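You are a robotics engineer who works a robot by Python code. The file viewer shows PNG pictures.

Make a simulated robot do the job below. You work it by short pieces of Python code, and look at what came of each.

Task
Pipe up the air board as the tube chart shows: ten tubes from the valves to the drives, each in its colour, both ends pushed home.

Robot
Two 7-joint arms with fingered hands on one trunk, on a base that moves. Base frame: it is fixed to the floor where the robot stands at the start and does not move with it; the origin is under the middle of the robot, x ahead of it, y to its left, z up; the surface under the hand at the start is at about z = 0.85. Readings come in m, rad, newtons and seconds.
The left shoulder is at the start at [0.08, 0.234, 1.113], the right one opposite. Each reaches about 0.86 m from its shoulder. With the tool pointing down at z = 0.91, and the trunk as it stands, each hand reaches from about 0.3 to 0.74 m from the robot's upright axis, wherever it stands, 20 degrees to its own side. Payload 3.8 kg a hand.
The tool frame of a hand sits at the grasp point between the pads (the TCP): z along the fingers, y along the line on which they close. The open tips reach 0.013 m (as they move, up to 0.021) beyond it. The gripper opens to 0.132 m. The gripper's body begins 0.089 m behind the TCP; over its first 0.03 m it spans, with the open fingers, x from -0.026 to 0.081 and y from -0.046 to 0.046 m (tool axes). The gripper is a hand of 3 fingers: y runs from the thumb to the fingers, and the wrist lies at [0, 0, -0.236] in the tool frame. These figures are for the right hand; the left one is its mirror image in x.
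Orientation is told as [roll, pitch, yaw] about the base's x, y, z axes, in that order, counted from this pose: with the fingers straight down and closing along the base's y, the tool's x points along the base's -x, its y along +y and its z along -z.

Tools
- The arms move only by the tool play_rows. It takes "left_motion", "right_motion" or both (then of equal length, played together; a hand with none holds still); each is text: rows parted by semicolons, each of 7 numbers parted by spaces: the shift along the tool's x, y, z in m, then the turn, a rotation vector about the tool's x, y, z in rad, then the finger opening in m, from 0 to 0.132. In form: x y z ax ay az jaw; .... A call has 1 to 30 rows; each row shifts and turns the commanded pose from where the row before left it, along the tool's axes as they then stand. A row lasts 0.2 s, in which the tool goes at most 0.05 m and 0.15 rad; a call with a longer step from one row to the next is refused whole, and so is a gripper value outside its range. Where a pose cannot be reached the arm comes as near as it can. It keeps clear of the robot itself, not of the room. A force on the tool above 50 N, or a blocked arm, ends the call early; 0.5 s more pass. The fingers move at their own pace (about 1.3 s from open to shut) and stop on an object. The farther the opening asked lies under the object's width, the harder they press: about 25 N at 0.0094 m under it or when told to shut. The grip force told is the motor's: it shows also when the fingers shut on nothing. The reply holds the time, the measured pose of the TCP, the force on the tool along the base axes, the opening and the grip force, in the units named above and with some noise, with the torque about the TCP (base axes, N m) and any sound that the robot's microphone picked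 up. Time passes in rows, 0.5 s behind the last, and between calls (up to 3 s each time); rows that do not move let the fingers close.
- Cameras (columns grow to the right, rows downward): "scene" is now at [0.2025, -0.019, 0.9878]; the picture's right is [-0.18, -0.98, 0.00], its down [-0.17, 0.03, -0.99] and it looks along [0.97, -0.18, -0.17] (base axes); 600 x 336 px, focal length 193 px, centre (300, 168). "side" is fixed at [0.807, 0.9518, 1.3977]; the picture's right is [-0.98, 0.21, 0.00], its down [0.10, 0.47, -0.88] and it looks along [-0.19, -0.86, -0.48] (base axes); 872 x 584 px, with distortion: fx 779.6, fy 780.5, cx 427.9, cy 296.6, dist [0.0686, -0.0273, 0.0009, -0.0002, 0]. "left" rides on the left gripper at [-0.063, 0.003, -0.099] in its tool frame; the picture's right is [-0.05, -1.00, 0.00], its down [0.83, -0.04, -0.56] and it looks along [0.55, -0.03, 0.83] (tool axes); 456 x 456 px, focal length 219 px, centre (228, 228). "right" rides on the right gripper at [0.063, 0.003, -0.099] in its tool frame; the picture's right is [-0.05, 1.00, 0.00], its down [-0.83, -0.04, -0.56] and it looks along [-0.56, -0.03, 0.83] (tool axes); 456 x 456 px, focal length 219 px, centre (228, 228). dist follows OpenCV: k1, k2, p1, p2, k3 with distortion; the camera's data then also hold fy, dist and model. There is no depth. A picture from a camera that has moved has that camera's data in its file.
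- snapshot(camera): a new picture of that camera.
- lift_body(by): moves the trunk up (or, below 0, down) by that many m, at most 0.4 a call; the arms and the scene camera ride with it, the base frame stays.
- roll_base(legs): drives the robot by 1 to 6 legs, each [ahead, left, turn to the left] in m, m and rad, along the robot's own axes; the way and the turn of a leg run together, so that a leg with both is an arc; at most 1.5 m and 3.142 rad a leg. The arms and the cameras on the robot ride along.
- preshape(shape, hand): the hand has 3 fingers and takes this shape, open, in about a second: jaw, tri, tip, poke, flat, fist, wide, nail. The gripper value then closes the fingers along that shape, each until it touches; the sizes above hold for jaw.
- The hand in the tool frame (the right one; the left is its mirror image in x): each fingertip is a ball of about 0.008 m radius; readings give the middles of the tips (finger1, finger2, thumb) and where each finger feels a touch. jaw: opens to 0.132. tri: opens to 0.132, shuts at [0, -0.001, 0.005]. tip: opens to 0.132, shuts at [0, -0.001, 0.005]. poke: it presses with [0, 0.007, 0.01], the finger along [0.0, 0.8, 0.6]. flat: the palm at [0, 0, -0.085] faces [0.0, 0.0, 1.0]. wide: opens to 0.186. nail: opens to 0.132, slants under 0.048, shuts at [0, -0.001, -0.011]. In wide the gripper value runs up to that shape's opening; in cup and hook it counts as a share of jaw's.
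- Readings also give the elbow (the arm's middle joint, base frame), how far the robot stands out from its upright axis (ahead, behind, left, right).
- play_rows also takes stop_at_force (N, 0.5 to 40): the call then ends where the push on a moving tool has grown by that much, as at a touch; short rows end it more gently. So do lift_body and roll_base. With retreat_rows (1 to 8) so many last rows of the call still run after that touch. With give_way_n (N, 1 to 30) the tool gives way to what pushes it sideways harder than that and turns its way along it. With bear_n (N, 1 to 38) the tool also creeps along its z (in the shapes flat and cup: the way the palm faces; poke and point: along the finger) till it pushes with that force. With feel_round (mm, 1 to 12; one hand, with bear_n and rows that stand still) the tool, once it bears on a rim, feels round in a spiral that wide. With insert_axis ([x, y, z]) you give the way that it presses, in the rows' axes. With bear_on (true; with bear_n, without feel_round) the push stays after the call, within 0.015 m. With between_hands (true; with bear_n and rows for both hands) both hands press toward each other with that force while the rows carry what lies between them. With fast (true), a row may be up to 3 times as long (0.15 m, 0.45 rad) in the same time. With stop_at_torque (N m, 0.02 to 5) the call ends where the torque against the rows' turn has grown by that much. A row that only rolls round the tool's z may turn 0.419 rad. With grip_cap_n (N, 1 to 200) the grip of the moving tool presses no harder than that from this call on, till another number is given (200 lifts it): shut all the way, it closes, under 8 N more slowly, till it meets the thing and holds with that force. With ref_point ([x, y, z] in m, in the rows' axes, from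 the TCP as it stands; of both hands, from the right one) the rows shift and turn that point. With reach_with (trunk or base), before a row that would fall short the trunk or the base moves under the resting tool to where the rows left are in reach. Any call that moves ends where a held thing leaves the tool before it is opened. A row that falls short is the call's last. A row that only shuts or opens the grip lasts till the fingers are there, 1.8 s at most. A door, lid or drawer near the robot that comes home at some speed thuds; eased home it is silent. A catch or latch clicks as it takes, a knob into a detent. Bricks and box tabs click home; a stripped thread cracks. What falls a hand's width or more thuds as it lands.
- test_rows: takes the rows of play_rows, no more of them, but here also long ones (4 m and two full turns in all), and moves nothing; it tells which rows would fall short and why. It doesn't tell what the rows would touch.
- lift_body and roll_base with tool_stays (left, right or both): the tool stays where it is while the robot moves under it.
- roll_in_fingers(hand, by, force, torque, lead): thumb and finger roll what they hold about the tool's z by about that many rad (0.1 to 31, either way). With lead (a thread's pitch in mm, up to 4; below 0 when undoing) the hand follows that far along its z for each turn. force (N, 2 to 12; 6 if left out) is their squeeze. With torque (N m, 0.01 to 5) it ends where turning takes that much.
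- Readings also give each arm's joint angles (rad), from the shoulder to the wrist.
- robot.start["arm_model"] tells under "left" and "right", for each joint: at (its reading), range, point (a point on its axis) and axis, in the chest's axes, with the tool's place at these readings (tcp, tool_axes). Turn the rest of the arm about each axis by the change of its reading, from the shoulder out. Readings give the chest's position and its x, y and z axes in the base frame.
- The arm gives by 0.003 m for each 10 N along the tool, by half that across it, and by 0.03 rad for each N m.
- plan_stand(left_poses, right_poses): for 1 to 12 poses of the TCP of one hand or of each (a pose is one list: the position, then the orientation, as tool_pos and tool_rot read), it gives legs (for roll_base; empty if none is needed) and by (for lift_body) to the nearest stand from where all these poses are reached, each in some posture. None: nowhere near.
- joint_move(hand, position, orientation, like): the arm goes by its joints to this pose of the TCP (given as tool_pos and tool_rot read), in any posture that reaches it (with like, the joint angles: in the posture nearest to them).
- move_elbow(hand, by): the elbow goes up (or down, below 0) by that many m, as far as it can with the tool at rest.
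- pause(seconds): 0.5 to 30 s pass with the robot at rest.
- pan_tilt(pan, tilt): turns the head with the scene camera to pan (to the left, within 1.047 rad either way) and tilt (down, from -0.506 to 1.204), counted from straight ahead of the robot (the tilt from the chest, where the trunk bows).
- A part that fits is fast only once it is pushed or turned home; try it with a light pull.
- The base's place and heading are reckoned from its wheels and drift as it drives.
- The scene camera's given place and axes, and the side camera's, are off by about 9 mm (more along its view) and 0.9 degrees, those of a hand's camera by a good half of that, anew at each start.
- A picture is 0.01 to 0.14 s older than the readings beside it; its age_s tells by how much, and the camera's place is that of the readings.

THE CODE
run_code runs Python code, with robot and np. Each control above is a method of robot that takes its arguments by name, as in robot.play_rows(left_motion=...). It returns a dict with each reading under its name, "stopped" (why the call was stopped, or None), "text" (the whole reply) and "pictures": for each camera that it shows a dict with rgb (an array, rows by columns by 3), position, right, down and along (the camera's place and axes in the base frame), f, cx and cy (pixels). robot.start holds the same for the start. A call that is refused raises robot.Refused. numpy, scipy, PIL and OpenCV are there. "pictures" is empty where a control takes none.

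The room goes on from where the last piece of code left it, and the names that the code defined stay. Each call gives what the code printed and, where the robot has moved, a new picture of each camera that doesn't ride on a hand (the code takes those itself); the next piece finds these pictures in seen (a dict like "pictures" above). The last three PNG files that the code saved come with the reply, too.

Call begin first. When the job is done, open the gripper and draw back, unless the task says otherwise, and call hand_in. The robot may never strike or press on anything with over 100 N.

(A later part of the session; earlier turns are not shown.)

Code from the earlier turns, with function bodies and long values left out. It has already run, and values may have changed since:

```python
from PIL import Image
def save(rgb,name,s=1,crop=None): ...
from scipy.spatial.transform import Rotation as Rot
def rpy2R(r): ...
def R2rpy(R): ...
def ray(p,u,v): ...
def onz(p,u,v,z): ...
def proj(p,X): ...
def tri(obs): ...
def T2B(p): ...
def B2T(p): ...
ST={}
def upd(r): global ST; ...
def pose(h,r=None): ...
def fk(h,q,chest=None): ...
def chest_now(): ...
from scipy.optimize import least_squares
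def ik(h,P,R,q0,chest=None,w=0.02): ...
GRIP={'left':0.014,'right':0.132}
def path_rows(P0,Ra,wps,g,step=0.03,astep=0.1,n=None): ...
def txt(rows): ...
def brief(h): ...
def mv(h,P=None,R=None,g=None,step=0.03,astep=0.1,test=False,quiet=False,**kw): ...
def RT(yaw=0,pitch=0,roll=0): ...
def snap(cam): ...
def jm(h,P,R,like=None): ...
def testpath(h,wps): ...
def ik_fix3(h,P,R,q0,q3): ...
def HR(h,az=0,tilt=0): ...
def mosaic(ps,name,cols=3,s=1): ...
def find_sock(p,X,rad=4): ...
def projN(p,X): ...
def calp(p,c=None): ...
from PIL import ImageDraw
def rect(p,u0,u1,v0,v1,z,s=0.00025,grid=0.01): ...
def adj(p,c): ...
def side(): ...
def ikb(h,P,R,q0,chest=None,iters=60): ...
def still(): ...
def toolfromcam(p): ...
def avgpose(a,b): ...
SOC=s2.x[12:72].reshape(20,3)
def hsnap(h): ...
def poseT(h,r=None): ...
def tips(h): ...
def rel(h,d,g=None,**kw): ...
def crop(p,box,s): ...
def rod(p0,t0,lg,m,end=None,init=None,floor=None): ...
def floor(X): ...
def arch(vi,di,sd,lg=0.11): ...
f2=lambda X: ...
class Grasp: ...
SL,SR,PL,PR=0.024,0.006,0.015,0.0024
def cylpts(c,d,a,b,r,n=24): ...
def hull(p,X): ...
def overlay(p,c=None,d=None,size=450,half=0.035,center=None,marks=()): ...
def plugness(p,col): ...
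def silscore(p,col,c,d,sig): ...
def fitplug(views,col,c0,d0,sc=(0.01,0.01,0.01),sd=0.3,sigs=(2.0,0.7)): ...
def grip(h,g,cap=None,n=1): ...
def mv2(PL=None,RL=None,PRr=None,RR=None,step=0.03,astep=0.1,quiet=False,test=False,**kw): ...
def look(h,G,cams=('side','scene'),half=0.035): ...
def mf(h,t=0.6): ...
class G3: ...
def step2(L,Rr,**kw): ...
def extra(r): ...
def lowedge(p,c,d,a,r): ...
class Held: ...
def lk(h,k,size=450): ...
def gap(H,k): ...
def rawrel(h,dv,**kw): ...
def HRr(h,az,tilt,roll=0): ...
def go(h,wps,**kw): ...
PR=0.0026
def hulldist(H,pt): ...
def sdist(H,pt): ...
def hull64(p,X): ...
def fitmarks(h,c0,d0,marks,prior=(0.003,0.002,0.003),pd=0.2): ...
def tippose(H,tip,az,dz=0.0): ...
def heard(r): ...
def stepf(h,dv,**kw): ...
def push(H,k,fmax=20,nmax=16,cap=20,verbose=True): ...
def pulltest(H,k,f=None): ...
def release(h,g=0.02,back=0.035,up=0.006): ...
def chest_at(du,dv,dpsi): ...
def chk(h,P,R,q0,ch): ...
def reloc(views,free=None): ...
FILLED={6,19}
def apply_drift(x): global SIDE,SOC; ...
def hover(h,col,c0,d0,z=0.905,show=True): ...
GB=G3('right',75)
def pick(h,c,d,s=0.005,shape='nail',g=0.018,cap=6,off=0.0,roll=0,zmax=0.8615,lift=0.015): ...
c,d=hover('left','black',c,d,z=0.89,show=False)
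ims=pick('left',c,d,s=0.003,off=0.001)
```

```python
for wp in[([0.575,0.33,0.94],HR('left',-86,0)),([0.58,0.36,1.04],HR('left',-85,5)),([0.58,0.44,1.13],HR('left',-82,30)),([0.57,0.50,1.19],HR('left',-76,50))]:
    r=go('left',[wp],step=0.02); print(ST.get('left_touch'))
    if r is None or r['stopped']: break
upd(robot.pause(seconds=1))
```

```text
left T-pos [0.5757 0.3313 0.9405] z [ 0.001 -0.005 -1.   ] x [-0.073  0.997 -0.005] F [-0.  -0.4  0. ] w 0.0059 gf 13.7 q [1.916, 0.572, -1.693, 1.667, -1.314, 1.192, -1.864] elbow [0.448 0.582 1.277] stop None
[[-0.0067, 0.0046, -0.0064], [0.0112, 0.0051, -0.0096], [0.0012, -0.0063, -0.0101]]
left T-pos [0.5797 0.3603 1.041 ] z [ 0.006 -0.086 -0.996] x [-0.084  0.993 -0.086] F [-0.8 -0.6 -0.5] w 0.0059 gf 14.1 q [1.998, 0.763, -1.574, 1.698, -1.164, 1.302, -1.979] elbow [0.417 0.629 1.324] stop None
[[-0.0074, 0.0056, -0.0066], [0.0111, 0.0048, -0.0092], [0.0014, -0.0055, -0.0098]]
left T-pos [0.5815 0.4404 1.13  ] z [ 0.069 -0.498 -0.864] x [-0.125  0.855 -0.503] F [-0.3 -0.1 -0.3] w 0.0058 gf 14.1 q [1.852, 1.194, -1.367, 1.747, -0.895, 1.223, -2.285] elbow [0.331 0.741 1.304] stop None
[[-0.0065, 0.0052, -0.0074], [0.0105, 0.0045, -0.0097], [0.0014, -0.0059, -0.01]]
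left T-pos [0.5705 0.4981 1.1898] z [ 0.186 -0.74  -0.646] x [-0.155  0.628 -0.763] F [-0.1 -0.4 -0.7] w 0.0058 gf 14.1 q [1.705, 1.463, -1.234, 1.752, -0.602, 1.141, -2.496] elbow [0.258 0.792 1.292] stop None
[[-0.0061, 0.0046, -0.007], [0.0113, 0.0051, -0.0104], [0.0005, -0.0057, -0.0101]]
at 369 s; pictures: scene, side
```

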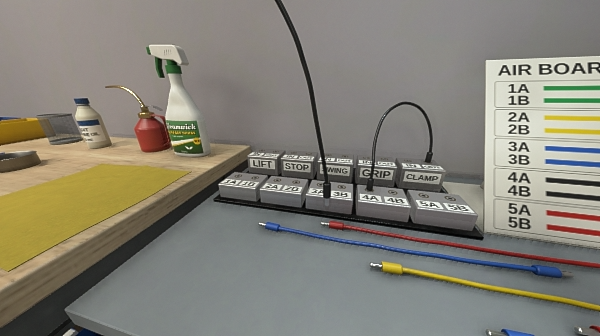

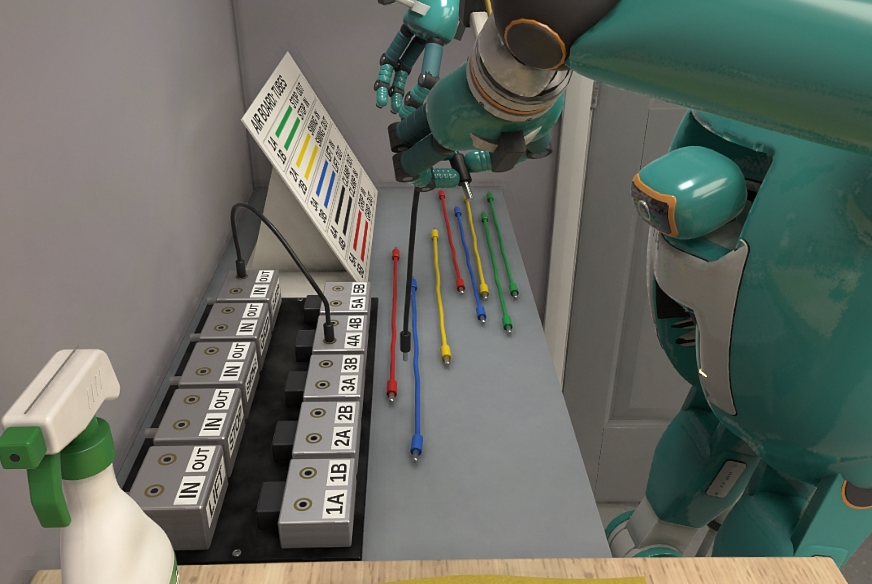

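```python
ps=side(); pc=snap('scene'); c,e=tri([(ps,405.5,342),(pc,327,191)]); print(c,e)
rel('left',[0,0,0.04],quiet=True); c=c+[0,0,0.04]
P,R=GB.pose(c,60)
r=go('right',[([0.59,0.20,1.05],HR('right',55,50)),(P-R[:,2]*0.06,R)])
def finddangle(h,col,c,views=None,rng=0.014):
    vs=views or [hsnap(h),side()]
    g=np.arange(-rng,rng+1e-6,0.004); best=max(((sum(silscore(p,col,c+[a,b,e],np.array([0,0,-1.]),2.0) for p in vs),(a,b,e)) for a in g for b in g for e in g))
    c,d,scs=fitplug(vs,col,c+best[1],[0,0,-1],sd=0); print('dangling',c,scs); return c,d,vs
if r:
    upd(robot.pause(seconds=1)); c,d,vs=finddangle('right','black',c)
    mosaic([overlay(p,c,d,400) for p in vs],'a.png')
```

```text
[0.6162 0.3467 0.9325] [array([0.281 , 0.5093]), array([ 0.2682, -0.3809])]
right T-pos [0.5852 0.2919 0.9893] z [ 0.483  0.837 -0.259] x [0.126 0.226 0.966] F [-0.2  1.4  0.1] w 0.037 gf 0.1 q [0.463, 0.965, -0.656, 2.388, -2.751, 0.581, -0.977] elbow [ 0.385 -0.189  1.   ] stop None
dangling [0.6169 0.3514 0.9682] [0.37, 0.55]
at 375 s; pictures: scene, side, a.png
```

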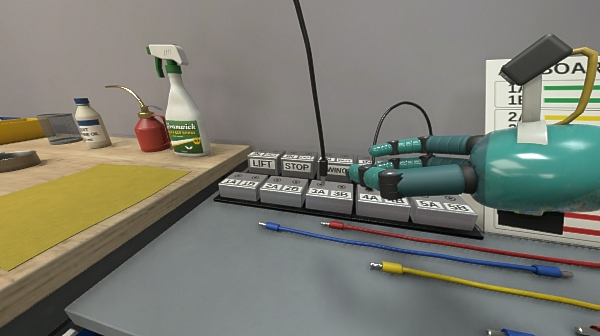

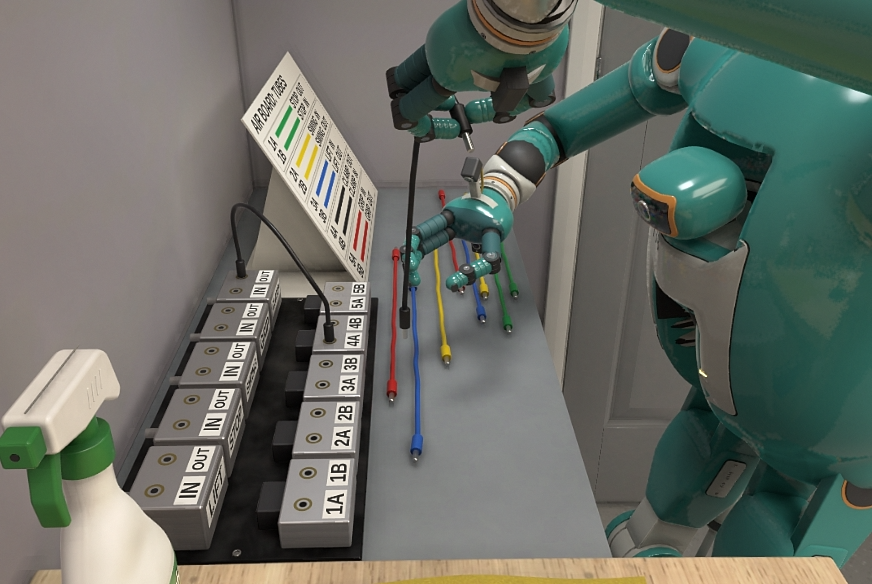

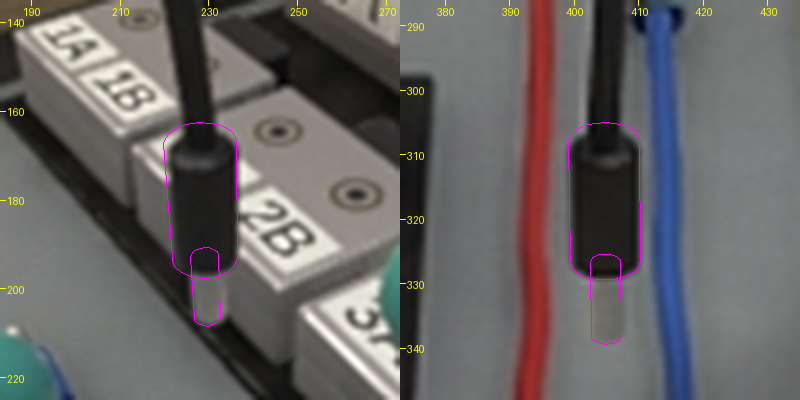

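```python
def takeair(h,col,c,G,az,s=0.0045,inn=0.001,cap=8):
    def tgt(c):
        P,R=G.pose(c+[0,0,s],az); return P+R[:,2]*inn,R
    P,R=tgt(c); mv(h,P-R[:,2]*0.025,R,g=0.032,quiet=True); mv(h,P,R,step=0.008,quiet=True)
    upd(robot.pause(seconds=0.5)); vs=[hsnap(h),side()]
    c,d,scs=fitplug(vs,col,c,[0,0,-1],sc=(0.003,0.003,0.002),sd=0); P2,R2=tgt(c); print('  refit',c,scs,'shift',P2-poseT(h)[0])
    ims=[overlay(p,c,d,330,0.03) for p in vs]
    mv(h,P2,R2,g=0.016,quiet=True); grip(h,0.0,5,3); grip(h,0,cap,3)
    H=Held(h,G.M+G.d*s-np.array([0,0,inn]),G.d); c,d=H.world()
    return H,ims+[overlay(p,c,d,330,0.03) for p in(hsnap(h),side())]
HB,ims=takeair('right','black',c,GB,60)
mosaic(ims,'a.png',4)
```

```text
refit [0.617  0.352  0.9682] [0.33, 0.57] shift [-0.0004  0.0001 -0.0019]
  grip right w 0.0066 gf 4.9 touch [[0.0067, 0.0049, 0.0055], [-0.0109, 0.0058, 0.0059], [-0.0005, -0.0059, 0.0033]] tips [[0.0125, 0.0089, 0.0041], [-0.0115, 0.0123, 0.0049], [0.0004, -0.0127, 0.0042]]
  grip right w 0.0057 gf 7.8 touch [[0.0077, 0.005, 0.005], [-0.0111, 0.007, 0.0052], [0.0004, -0.0051, 0.0044]] tips [[0.0125, 0.0089, 0.0041], [-0.012, 0.013, 0.0059], [0.0006, -0.0112, 0.0044]]
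at 380 s; pictures: scene, side, a.png
```

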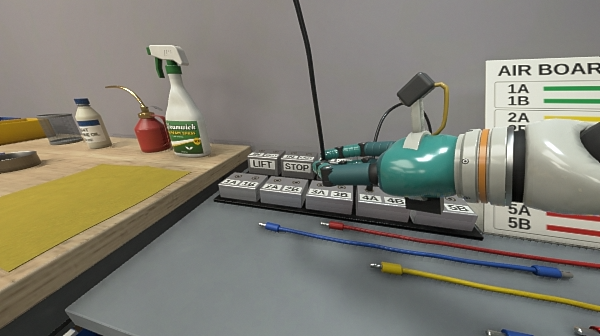

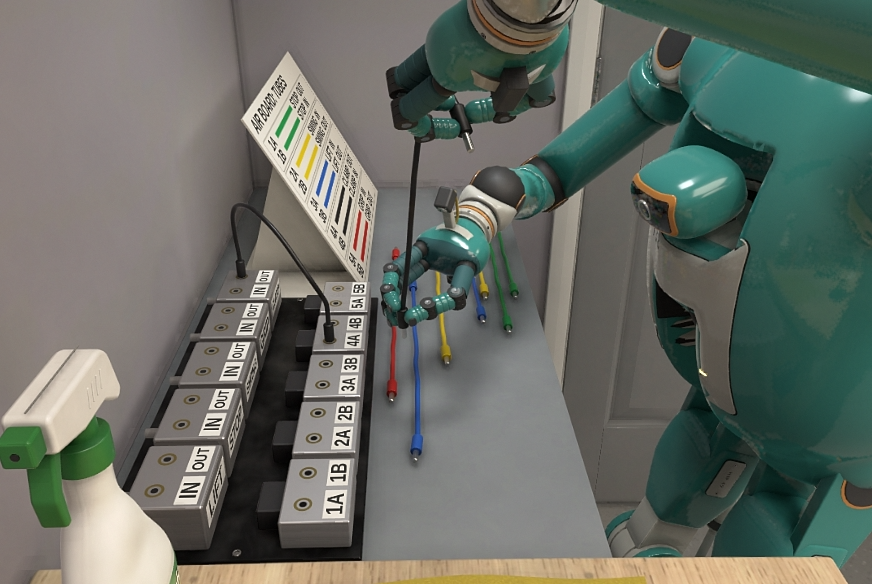

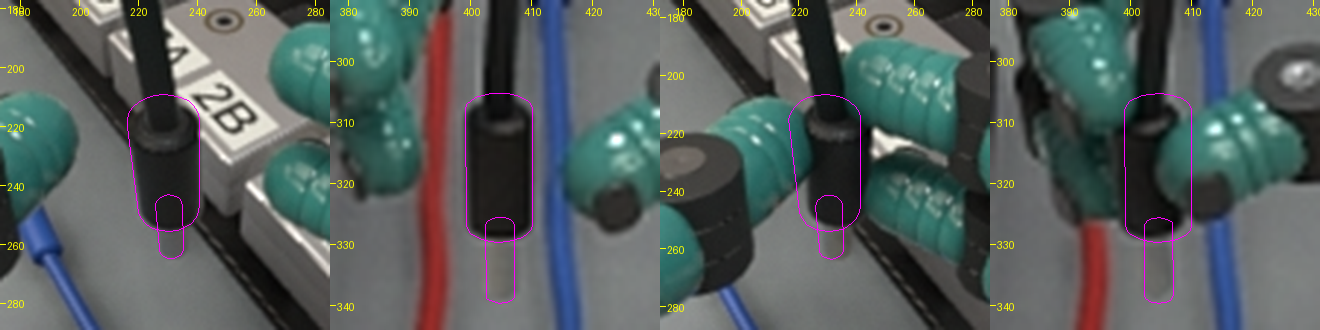

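```python
def touch(h): return ST.get(h+'_touch')
def path2(steps,**kw):
    for L,Rr in steps:
        r=step2(L,Rr,quiet=True,**kw)
        if r is None: print('at',brief('left'),brief('right')); return None
        e=extra(r)
        if e: print(' !',e)
        if r['stopped']: return None
    print(brief('left'));print(brief('right')); print(touch('left'),touch('right')); return r
r=path2([(([0.62,0.53,1.20],HR('left',-70,45)),([0.66,0.37,1.02],HR('right',25,45))),
         (([0.70,0.55,1.19],HR('left',-65,40)),([0.76,0.38,1.01],HR('right',-15,48))),
         (([0.76,0.48,1.19],HR('left',-60,38)),([0.80,0.29,0.99],HR('right',-53,60))),
         (([0.79,0.38,1.17],HR('left',-60,38)),tippose(HB,SOC[18]+[0,0,0.02],-53))],step=0.02,astep=0.08)
def lk2(H,k,size=500):
    c,d=H.world(); ce=(c+SOC[k])/2; global VH,VS
    VH,VS=hsnap(H.h),side()
    return [overlay(VH,c,d,size,0.03,center=ce,marks=[SOC[k]]),overlay(VS,c,d,size,0.03,center=ce,marks=[SOC[k]])]
if r: mosaic(lk2(HB,18),'a.png')
```

```text
left T-pos [0.7896 0.3793 1.1702] z [ 0.305 -0.534 -0.788] x [-0.39   0.685 -0.615] F [ 0.4 -0.   0.4] w 0.0057 gf 13.9 q [1.951, 0.635, -1.44, 0.817, -0.873, 1.201, -2.264] elbow [0.436 0.595 1.301] stop None
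right T-pos [0.8416 0.1862 0.9631] z [ 0.581 -0.772 -0.257] x [ 0.159 -0.202  0.966] F [ 0.3 -0.8 -0.3] w 0.0057 gf 8.1 q [1.634, 0.197, -1.873, 0.745, -2.356, 1.752, 0.545] elbow [0.537 0.157 1.147] stop None
[[-0.0067, 0.0044, -0.0061], [0.011, 0.0051, -0.0095], [0.0022, -0.0058, -0.0089]] [[0.0065, 0.005, 0.0057], [-0.0113, 0.0049, 0.0066], [0.0001, -0.0054, 0.0035]]
at 389 s; pictures: scene, side, a.png
```

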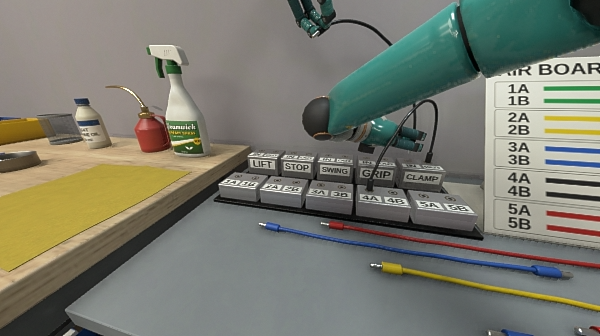

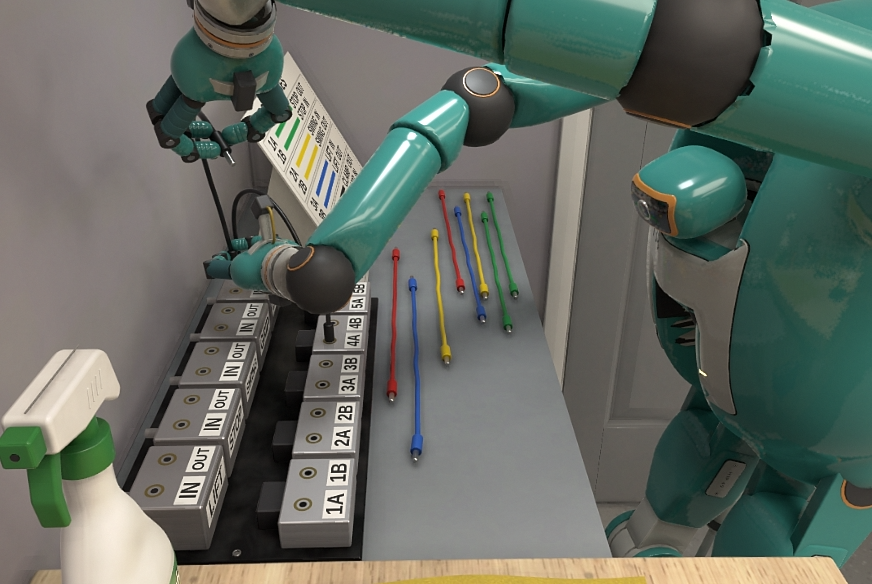

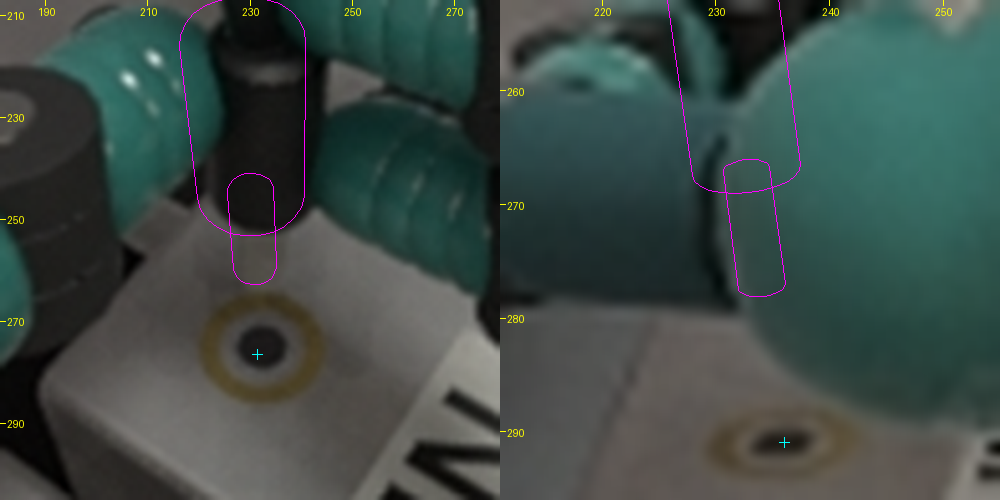

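```python
def enh(p,gamma=0.7,box=(205,215,260,295)):
    a=p['rgb'].astype(float); sub=a[box[1]:box[3],box[0]:box[2]]; lo,hi=np.percentile(sub,1),np.percentile(sub,98)
    q=dict(p); q['rgb']=(np.clip((a-lo)/(hi-lo),0,1)**1.0*255).astype(np.uint8); return q
def zoom(p,box=(200,200,270,290),s=8,H=None,marks=(),e=True):
    q=enh(p,box=box) if e else p
    im=Image.fromarray(q['rgb']).crop(box).resize(((box[2]-box[0])*s,(box[3]-box[1])*s),Image.BICUBIC); dr=ImageDraw.Draw(im); o=np.array(box[:2])
    for k in range(-(-box[0]//5)*5,box[2],5): dr.line([(k-box[0])*s,0,(k-box[0])*s,6],fill='yellow'); k%10 or dr.text(((k-box[0])*s-8,7),str(k),fill='yellow')
    for k in range(-(-box[1]//5)*5,box[3],5): dr.line([0,(k-box[1])*s,6,(k-box[1])*s],fill='yellow'); k%10 or dr.text((8,(k-box[1])*s-5),str(k),fill='yellow')
    if H is not None:
        P,R=p['tool']; c,d=P+R@H.M,R@H.d
        for X in(cylpts(c,d,-0.011,SL/2,SR),cylpts(c,d,SL/2,SL/2+PL,PR)):
            Hh=(hull(p,X)-o)*s; dr.line([tuple(x) for x in np.vstack([Hh,Hh[:1]])],fill=(255,0,255),width=1)
    for m in marks:
        x,y=(projN(p,m)[0]-o)*s; dr.line([x-6,y,x+6,y],fill=(0,255,255)); dr.line([x,y-6,x,y+6],fill=(0,255,255))
    return np.array(im)
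uv=find_sock(VH,SOC[18]); print(uv,onz(VH,*uv,SOC[18][2])-SOC[18])
mosaic([zoom(VH),zoom(VH,H=HB,marks=[SOC[18]])],'a.png')
```

```text
[232.4206 274.9136] [ 0.0002 -0.0013  0.    ]
at 389 s; pictures: a.png
```

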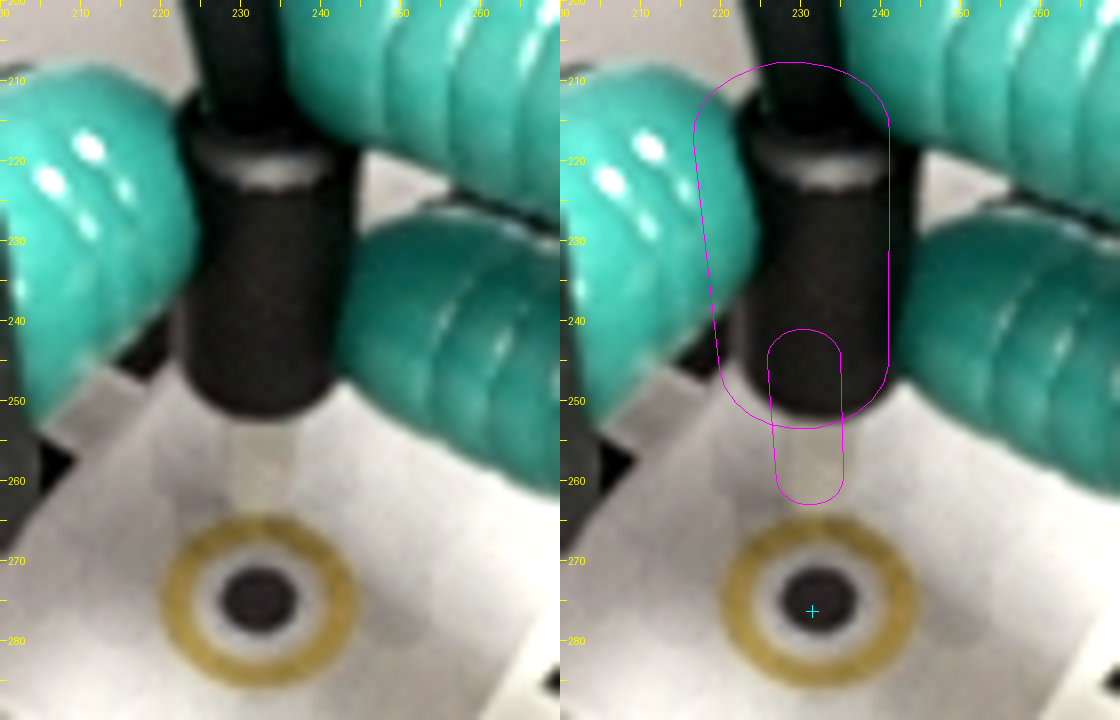

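```python
def refit(H,marks,p=None,prior=(0.001,0.002,0.002),pd=0.15):
    p=p or VH; P,R=p['tool']; c0,d0=H.M,H.d; w=np.cross(d0,[0,1,0]); w/=np.linalg.norm(w)
    def un(x): d=d0+x[3]*0.05*w+x[4]*0.05*np.array([0,1,0]); return c0+0.001*(x[0]*d0+x[1]*np.array([0,1,0])+x[2]*w),d/np.linalg.norm(d)
    def f(x):
        c,d=un(x); c,d=P+R@c,R@d; out=[x[:3]*0.001/np.array(prior),x[3:]*0.05/pd]
        Hs=hull64(p,cylpts(c,d,-0.011,0.012,SR,48)); Hp=hull64(p,cylpts(c,d,0.0,0.027,PR,48))
        for kind,u,v in marks:
            if kind=='s': out.append([sdist(Hs,(u,v))/0.5])
            elif kind=='p': out.append([sdist(Hp,(u,v))/0.5])
            else: out.append((projN(p,c-d*0.012)[0]-[u,v])/0.8)
        return np.concatenate(out)
    s=least_squares(f,np.zeros(5)); H.set(*un(s.x)); print('  held c',H.M,'d',H.d,'res',s.fun.round(1))
def seesock(h,k):
    p=hsnap(h); uv=find_sock(p,SOC[k]); P=poseT(h)[0]
    if uv is None: print('  socket not seen'); return SOC[k].copy()
    X=onz(p,*uv,SOC[k][2])+(P-p['tool'][0])*[1,1,0]; print('  socket seen off by',(X-SOC[k])[:2]); return X
def push(H,k,fmax=19,nmax=18,cap=18,verbose=False):
    h=H.h; snapd=False; over=0; firm=False; log=[]; f,_=stepf(h,[0,0,0])
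    for i in range(nmax):
        if not firm and gap(H,k)<0.0115: f,_=stepf(h,[0,0,0],grip_cap_n=cap); firm=True
        dz=-0.0025 if f[2]<fmax-4 else (-0.001 if f[2]<fmax else 0)
        f,hd=stepf(h,np.r_[np.clip(f[:2]*0.0003,-0.0015,0.0015),dz]); log.append('%.1f:%.0f'%(gap(H,k)*1000,f[2]))
        if verbose: print('  gap %.4f'%gap(H,k),f.round(1),hd,touch(h))
        if hd: print('  ',hd); snapd=any('snap' in x for x in hd)
        if snapd or not touch(h): break
        if f[2]>6 and gap(H,k)>0.0122: print('  on the rim'); break
        over+=f[2]>fmax
        if over>=3: break
    print('  push (gap mm:N)',' '.join(log),f.round(1),touch(h)); return snapd,f
def insert(H,k,az,dz=0.0,off=(0,0),X=None):
    h=H.h; X=(seesock(h,k) if X is None else X)+np.r_[off,0]
    P0=poseT(h)[0]; P,R=tippose(H,X+[0,0,0.004],az,dz); mv(h,P,R,step=0.008,astep=0.05,quiet=True); e=extra(ST)
    if e: print('  !',e)
    err=P-poseT(h)[0]; print('  aim err',err)
    if np.linalg.norm(err[:2])>0.0016: rawrel(h,err*[0.7,0.7,0])
    r=rel(h,[0,0,-0.012],step=0.0012,stop_at_force=2.5,quiet=True); print('  first stop gap %.4f'%gap(H,k))
    return push(H,k)
refit(HB,[('s',232.5,252.5),('s',245,220),('s',222.5,243),('s',242,246),('p',228.3,257),('p',237,257),('p',232.6,263.7)])
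ok,f=insert(HB,18,-53)
if ok: print(pulltest(HB,18,f))
mosaic([zoom(hsnap('right'),H=HB,marks=[SOC[18]],s=6)],'a.png')
```

```text
held c [-0.0041  0.0006  0.006 ] d [-0.9799 -0.0337  0.1967] res [ 0.1  0.8 -0.7  0.4 -0.2  0.2  0.4 -1.  -2.  -0.2  0.4  0.3]
  socket seen off by [ 0.0007 -0.0017]
  aim err [ 0.0007 -0.0002 -0.001 ]
  first stop gap 0.0099
   ['heard: snap']
  push (gap mm:N) 9.1:4 7.4:3 5.9:5 4.9:9 3.7:10 1.2:11 [-0.5 -0.6 11. ] [[0.0078, 0.0061, 0.0039], [-0.0112, 0.008, 0.0057], [0.0002, -0.0049, 0.0031]]
  pull [-0.   0.6 -6.7] rise 0.0005
True
at 401 s; pictures: scene, side, a.png
```

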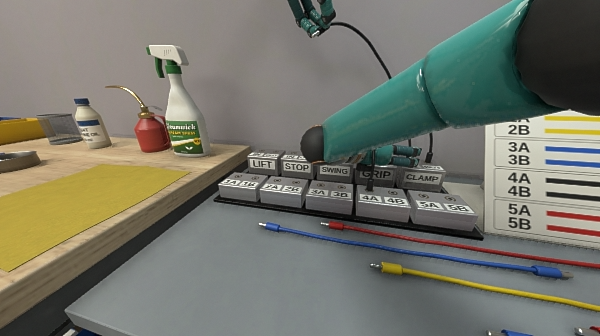

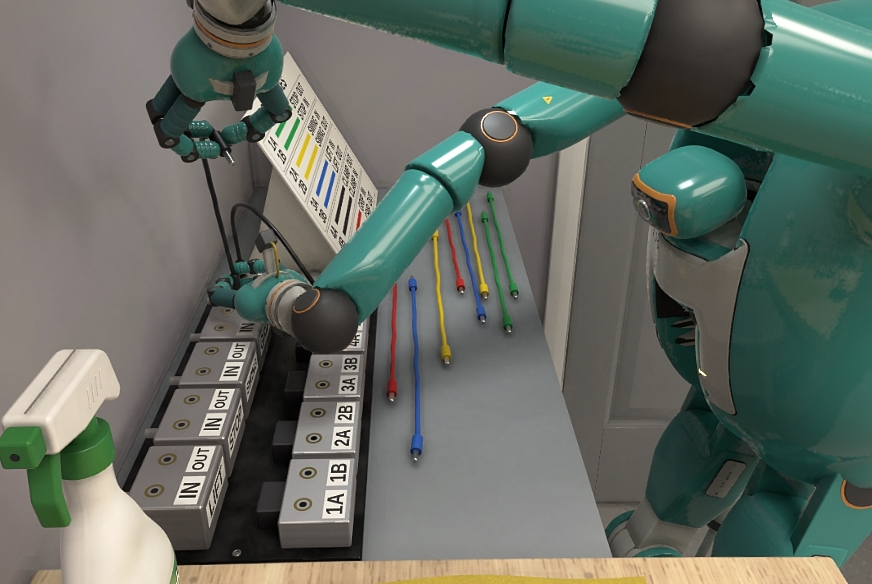

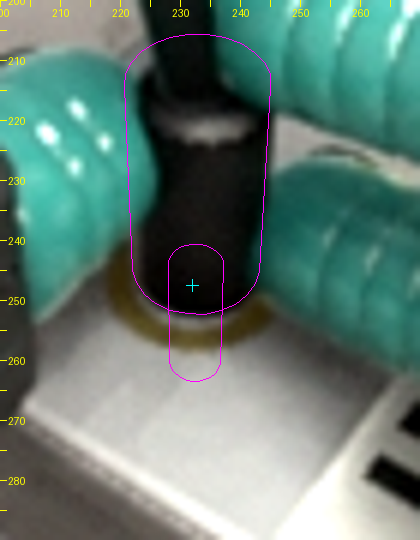

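```python
FILLED.add(18)
release('right',g=0.02,back=0.03,up=0.012)
im=zoom(hsnap('right'),(170,130,290,260),4)
r=go('right',[([0.79,0.27,0.975],HR('right',-50,62)),([0.73,0.35,0.99],HR('right',-20,48)),([0.63,0.32,1.04],HR('right',10,35)),([0.60,0.10,1.12],HR('right',20,20))],step=0.025)
mosaic([im],'a.png')
for az in(12,20): print(chk('left',*G3('left',90,'nail').pose(SOC[7]+[0,0,0.017],az),[1.73,0,-2.25,1.3,-2.6,1.7,0.85],None))
```

```text
right T-pos [0.8239 0.2105 0.9455] z [ 0.592 -0.783 -0.193] x [ 0.141 -0.135  0.981] F [ 0.3 -0.4 -1.2] w 0.0211 gf 0.1 q [1.588, 0.07, -1.92, 0.616, -2.381, 1.772, 0.531] elbow [0.518 0.187 1.122] stop None
right T-pos [0.6008 0.1022 1.1202] z [ 0.317  0.12  -0.941] x [0.886 0.317 0.339] F [-0.5 -0.4  0.1] w 0.02 gf 0.1 q [1.791, 1.557, -1.211, 2.244, -1.395, 1.433, -0.597] elbow [ 0.423 -0.206  1.309] stop None
OK [ 1.78 -0.26 -2.31  1.17 -2.67  1.59  0.97][0.43 0.36 1.15]
OK [ 1.71 -0.31 -2.25  1.01 -2.62  1.64  0.86][0.42 0.35 1.12]
at 409 s; pictures: scene, side, a.png
```

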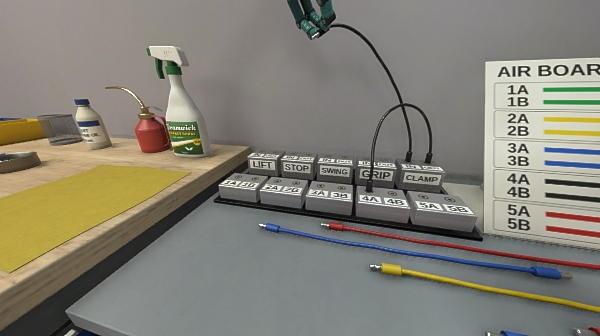

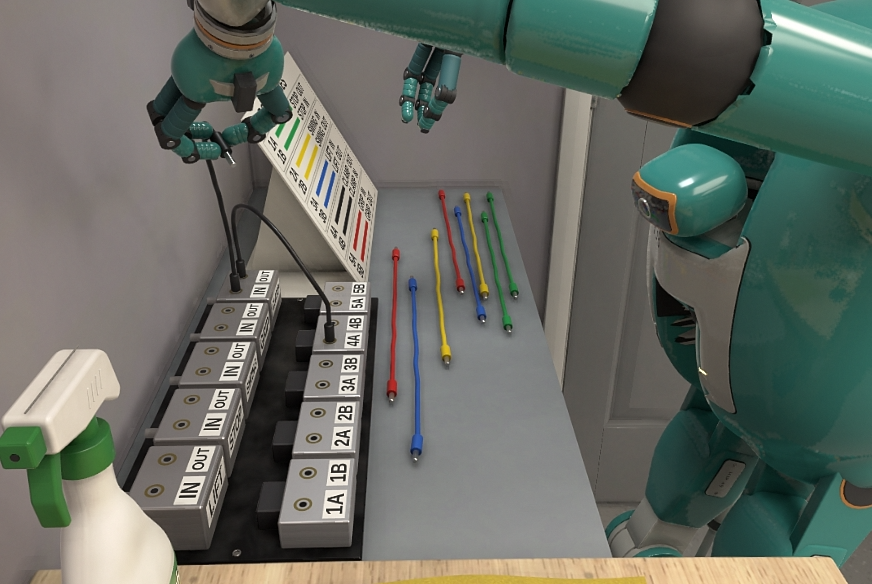

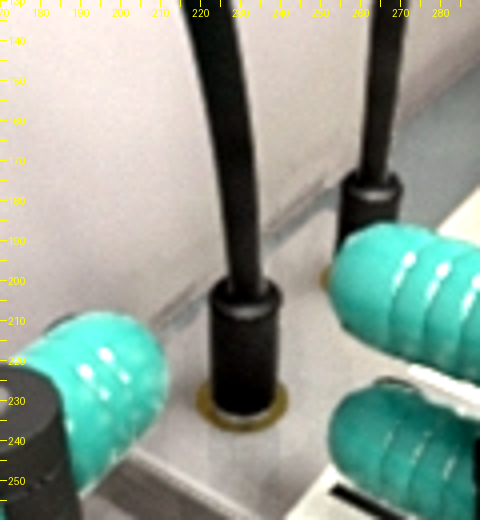

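```python
HA=Held('left',[0.004,-0.001,-0.007],[1,-0.05,-0.05])
r=go('left',[([0.74,0.28,1.13],HR('left',-30,40)),([0.67,0.235,1.06],HR('left',0,45)),([0.675,0.228,0.99],HR('left',18,62)),([0.69,0.226,0.955],HR('left',18,88)),tippose(HA,SOC[7]+[0,0,0.016],18,0.04)],step=0.02,astep=0.08)
def look(H,k,box=(205,205,275,305),s=7):
    global VH,VS
    VH,VS=hsnap(H.h),side(); c,d=H.world(); print(touch(H.h))
    mosaic([zoom(VH,box,s,H=H,marks=[SOC[k]]),overlay(VS,c,d,490,0.035,center=(c+SOC[k])/2,marks=[SOC[k]])],'a.png')
if r: look(HA,7)
```

```text
left T-pos [0.72   0.2359 0.9377] z [0.953 0.303 0.014] x [ 0.     0.047 -0.999] F [-0.2  0.4 -0.3] w 0.0044 gf 10.3 q [1.873, -0.3, -2.288, 1.15, -2.513, 1.623, 0.897] elbow [0.427 0.339 1.164] stop None
[[-0.0072, 0.0047, -0.0072], [0.0109, 0.0049, -0.0094], [0.0025, -0.006, -0.0086]]
at 415 s; pictures: scene, side, a.png
```

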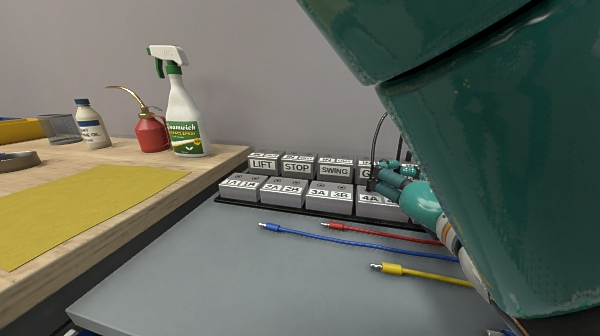

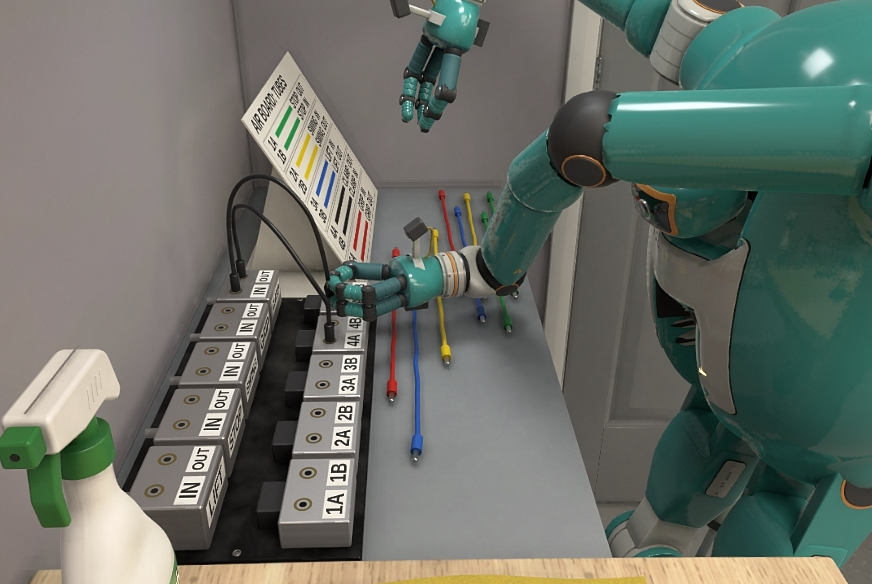

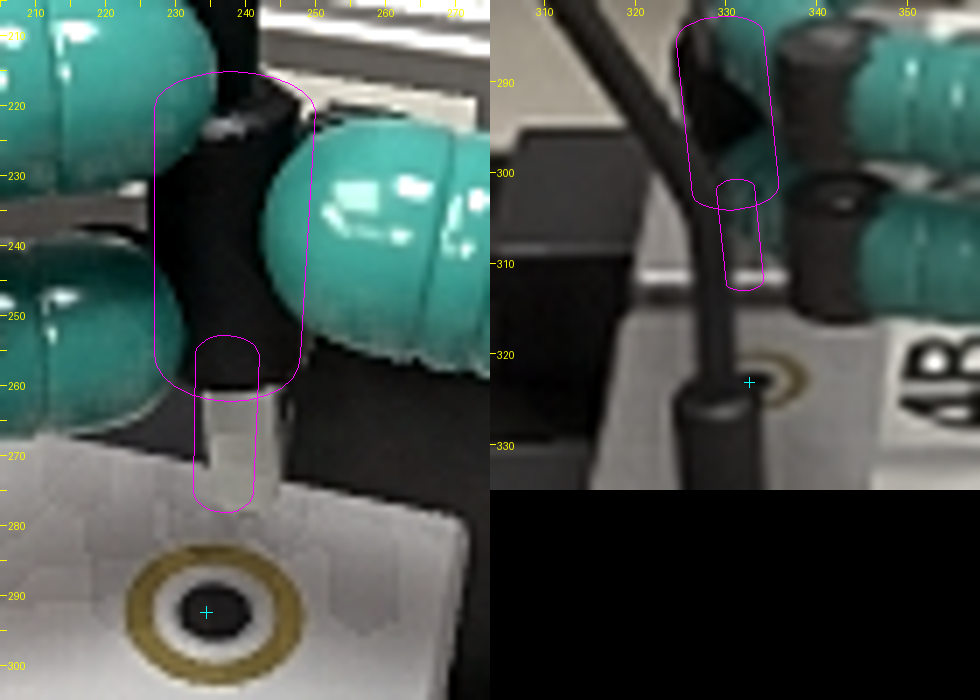

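```python
PR=0.0028
refit(HA,[('s',239.5,260.6),('s',226,234),('s',249,255),('p',234.3,265),('p',245,266),('p',240,278)])
ok,f=insert(HA,7,18,dz=max(0,-HA.d[2])*0.8)
if ok: print(pulltest(HA,7,f))
mosaic([zoom(hsnap('left'),(205,205,275,305),H=HA,marks=[SOC[7]],s=5)],'a.png')
```

```text
held c [ 0.0035 -0.0006 -0.006 ] d [ 0.9846 -0.142  -0.1018] res [-0.5  0.2  0.5 -0.4 -0.6 -0.1 -0.1 -0.2  1.1  1.2  0. ]
  socket seen off by [ 0.0008 -0.0005]
  aim err [ 0.0004 -0.      0.0004]
  first stop gap 0.0107
  push (gap mm:N) 10.6:4 9.7:7 9.3:11 8.4:13 7.8:18 8.3:21 7.1:18 6.3:17 6.3:19 6.2:20 [-0.6 -0.1 19.5] [[-0.007, 0.0041, -0.0054], [0.0085, 0.0047, -0.0075], [0.0034, -0.0058, -0.006]]
at 427 s; pictures: scene, side, a.png
```

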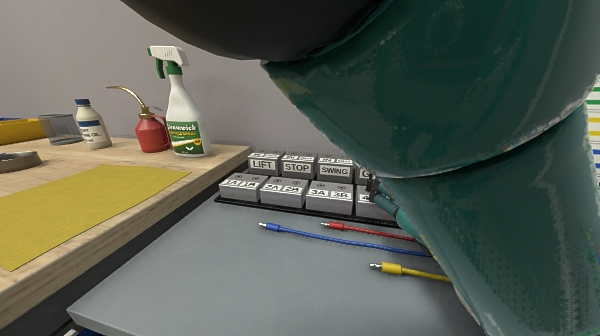

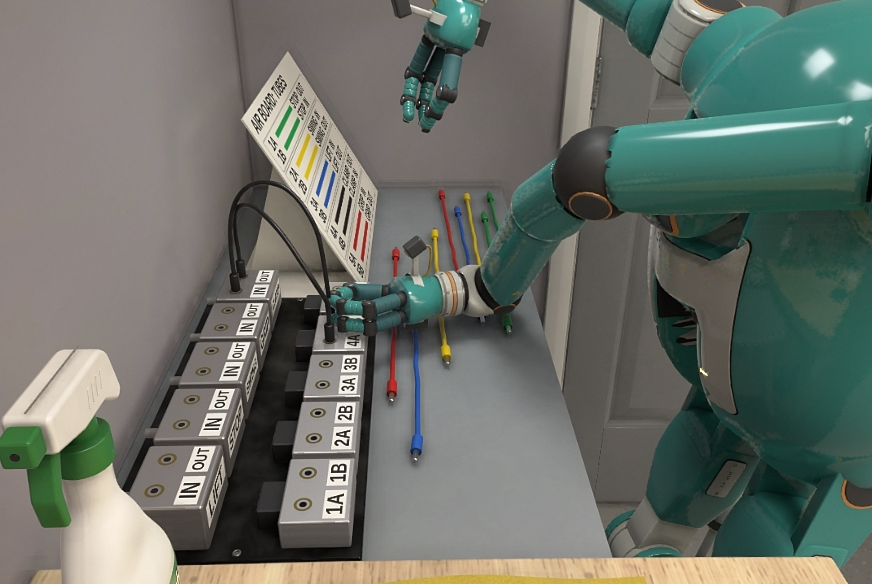

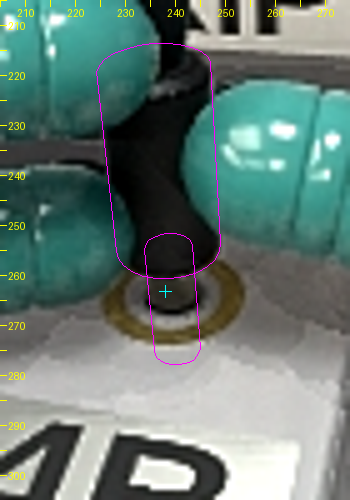

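```python
def wrench(H,n=6):
    h=H.h; F=[];T=[]
    for i in range(n):
        r=upd(robot.pause(seconds=0.5)); F.append(r[h+'_mean force']);T.append(r[h+'_ft_torque'])
    F=B2T(np.mean(F,0));T=B2T(np.mean(T,0)); P,R=poseT(h); c,d=H.world(); pt=c+d*0.022
    return F,T+np.cross(P-pt,F)
F,T=wrench(HA); print(F,T,HA.world(),SOC[7],gap(HA,7)); print(brief('left'))
c,d=HA.world(); mosaic([overlay(side(),c,d,490,0.035,center=(c+SOC[7])/2,marks=[SOC[7]]),crop(hsnap('left'),(100,150,380,330),2.7)],'a.png')
```

```text
[-0.4921 -0.327  18.48  ] [ 0.0377 -0.1219 -0.0078] (array([0.7151, 0.2338, 0.9088]), array([-0.0623, -0.02  , -0.9979])) [0.7129 0.2335 0.8907] 0.006024572651060156
left T-pos [0.7207 0.2357 0.9126] z [0.948 0.315 0.036] x [-0.011  0.147 -0.989] F [-0.4 -0.4 19. ] w 0.0026 gf 18.3 q [1.752, -0.342, -2.325, 1.018, -2.573, 1.623, 0.77] elbow [0.419 0.34  1.128] stop None
at 430 s; pictures: scene, side, a.png
```

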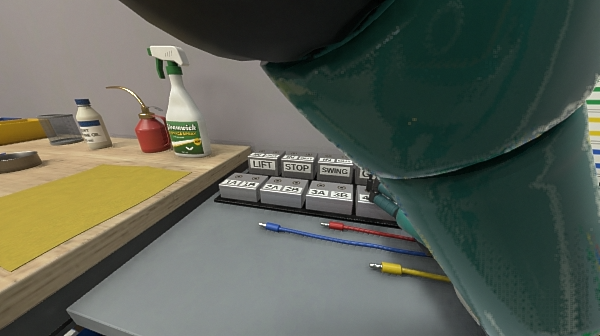

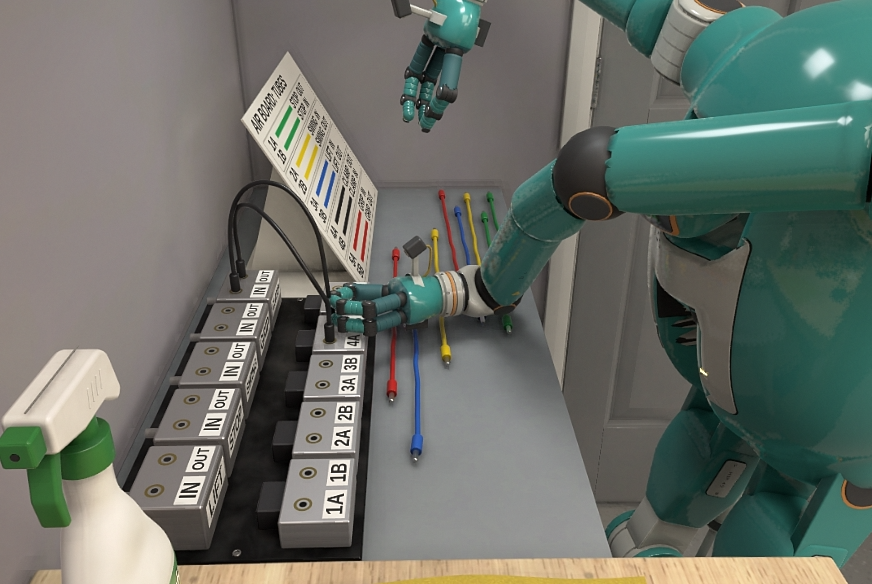

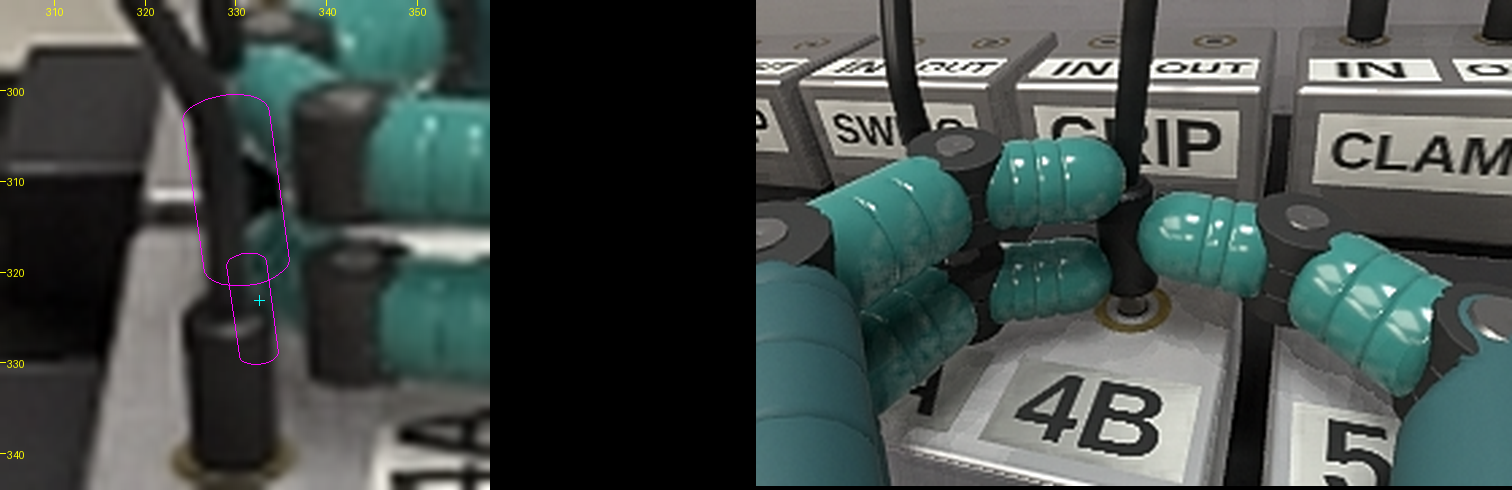

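```python
def unload(h):
    f,_=stepf(h,[0,0,0])
    for i in range(5):
        if abs(f[2])<2: break
        f,_=stepf(h,np.r_[f[:2]*0.0003,np.clip(f[2]*0.00045,-0.004,0.005)])
    return f
print(unload('left')); grip('left',0.018,None,2)
def height(h,k,col,g0=0.006):
    p=hsnap(h); d=np.array([0,0,-1.]); zs=np.arange(-0.001,0.014,0.0005)
    X=SOC[k]; sc=[silscore(p,col,X+[0,0,0.012+g],d,0.7) for g in zs]; g=zs[int(np.argmax(sc))]; return g,p
g,p=height('left',7,'black'); print(g)
Ht=Held('left',[0,0,0],[1,0,0]); Ht.setworld(SOC[7]+[0,0,0.012+g],np.array([0,0,-1.]))
mosaic([zoom(p,(205,195,275,285),7,H=Ht,marks=[SOC[7]])],'a.png')
```

```text
[ 0.9458 -0.3243 -0.29  ]
  grip left w 0.0178 gf 0.1 touch None tips [[-0.0113, 0.0178, -0.0115], [0.0118, 0.017, -0.0112], [0.0005, -0.0183, -0.0123]]
0.003
at 434 s; pictures: scene, side, a.png
```

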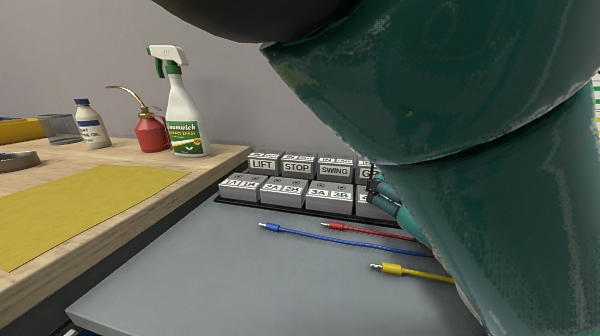

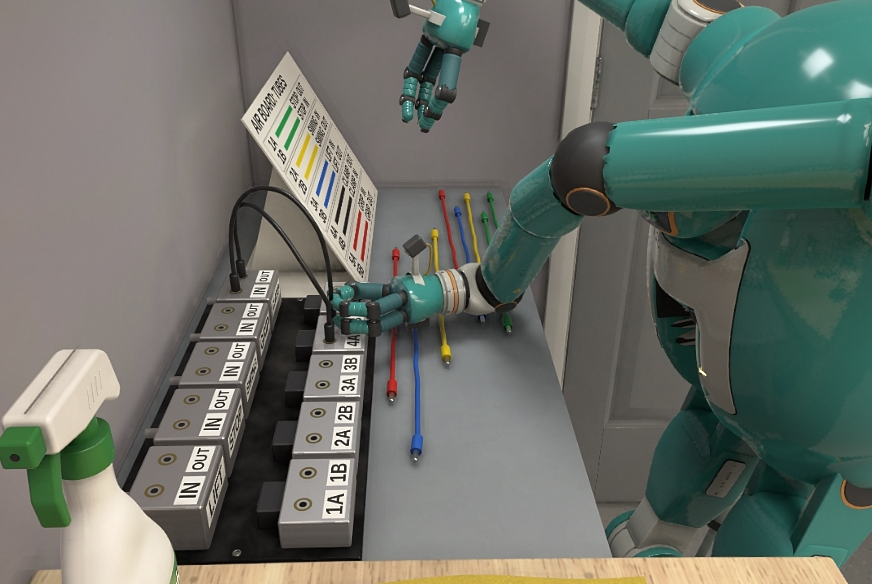

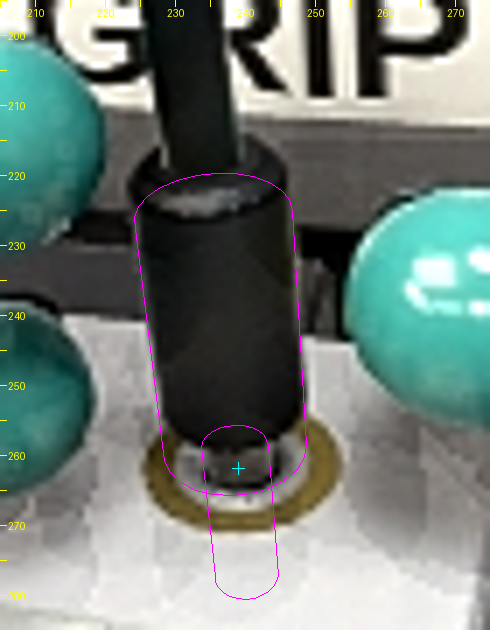

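```python
def regrip(h,k,g,az,shape='nail',theta=80,s=0.005,lean=0.07):
    G=G3(h,theta,shape); H=Held(h,G.M+G.d*s+[0,0,0.001],G.d+[0,-lean,0])
    P,R=H.pose(SOC[k]+[0,0,0.012+g],az); mv(h,P,R,step=0.004,astep=0.04,quiet=True,stop_at_force=4); print(extra(ST),P-poseT(h)[0])
    grip(h,0,6,3); H.setworld(SOC[k]+[0,0,0.012+g],np.array([0,0,-1.])); return H
HA=regrip('left',7,0.0074,18)
ok,f=push(HA,7)
if ok: print(pulltest(HA,7,f))
mosaic([zoom(hsnap('left'),(205,205,275,305),H=HA,marks=[SOC[7]],s=5)],'a.png')
```

```text
[] [ 0.0011 -0.0001  0.0031]
  grip left w 0.0053 gf 4.0 touch [[-0.0074, 0.0041, -0.0094], [0.0123, 0.0035, -0.0067], [0.0, -0.0079, -0.0091]] tips [[-0.0116, 0.0081, -0.01], [0.0122, 0.0095, -0.0115], [-0.0003, -0.0145, -0.0118]]
   ['heard: snap']
  push (gap mm:N) 7.8:6 7.0:8 5.3:11 2.9:10 [-0.8 -0.7  9.7] [[-0.0065, 0.003, -0.0082], [0.0134, 0.0048, -0.0059], [0.0021, -0.0069, -0.0069]]
  pull [-1.4  0.2 -3. ] rise 0.0032
False
at 445 s; pictures: scene, side, a.png
```

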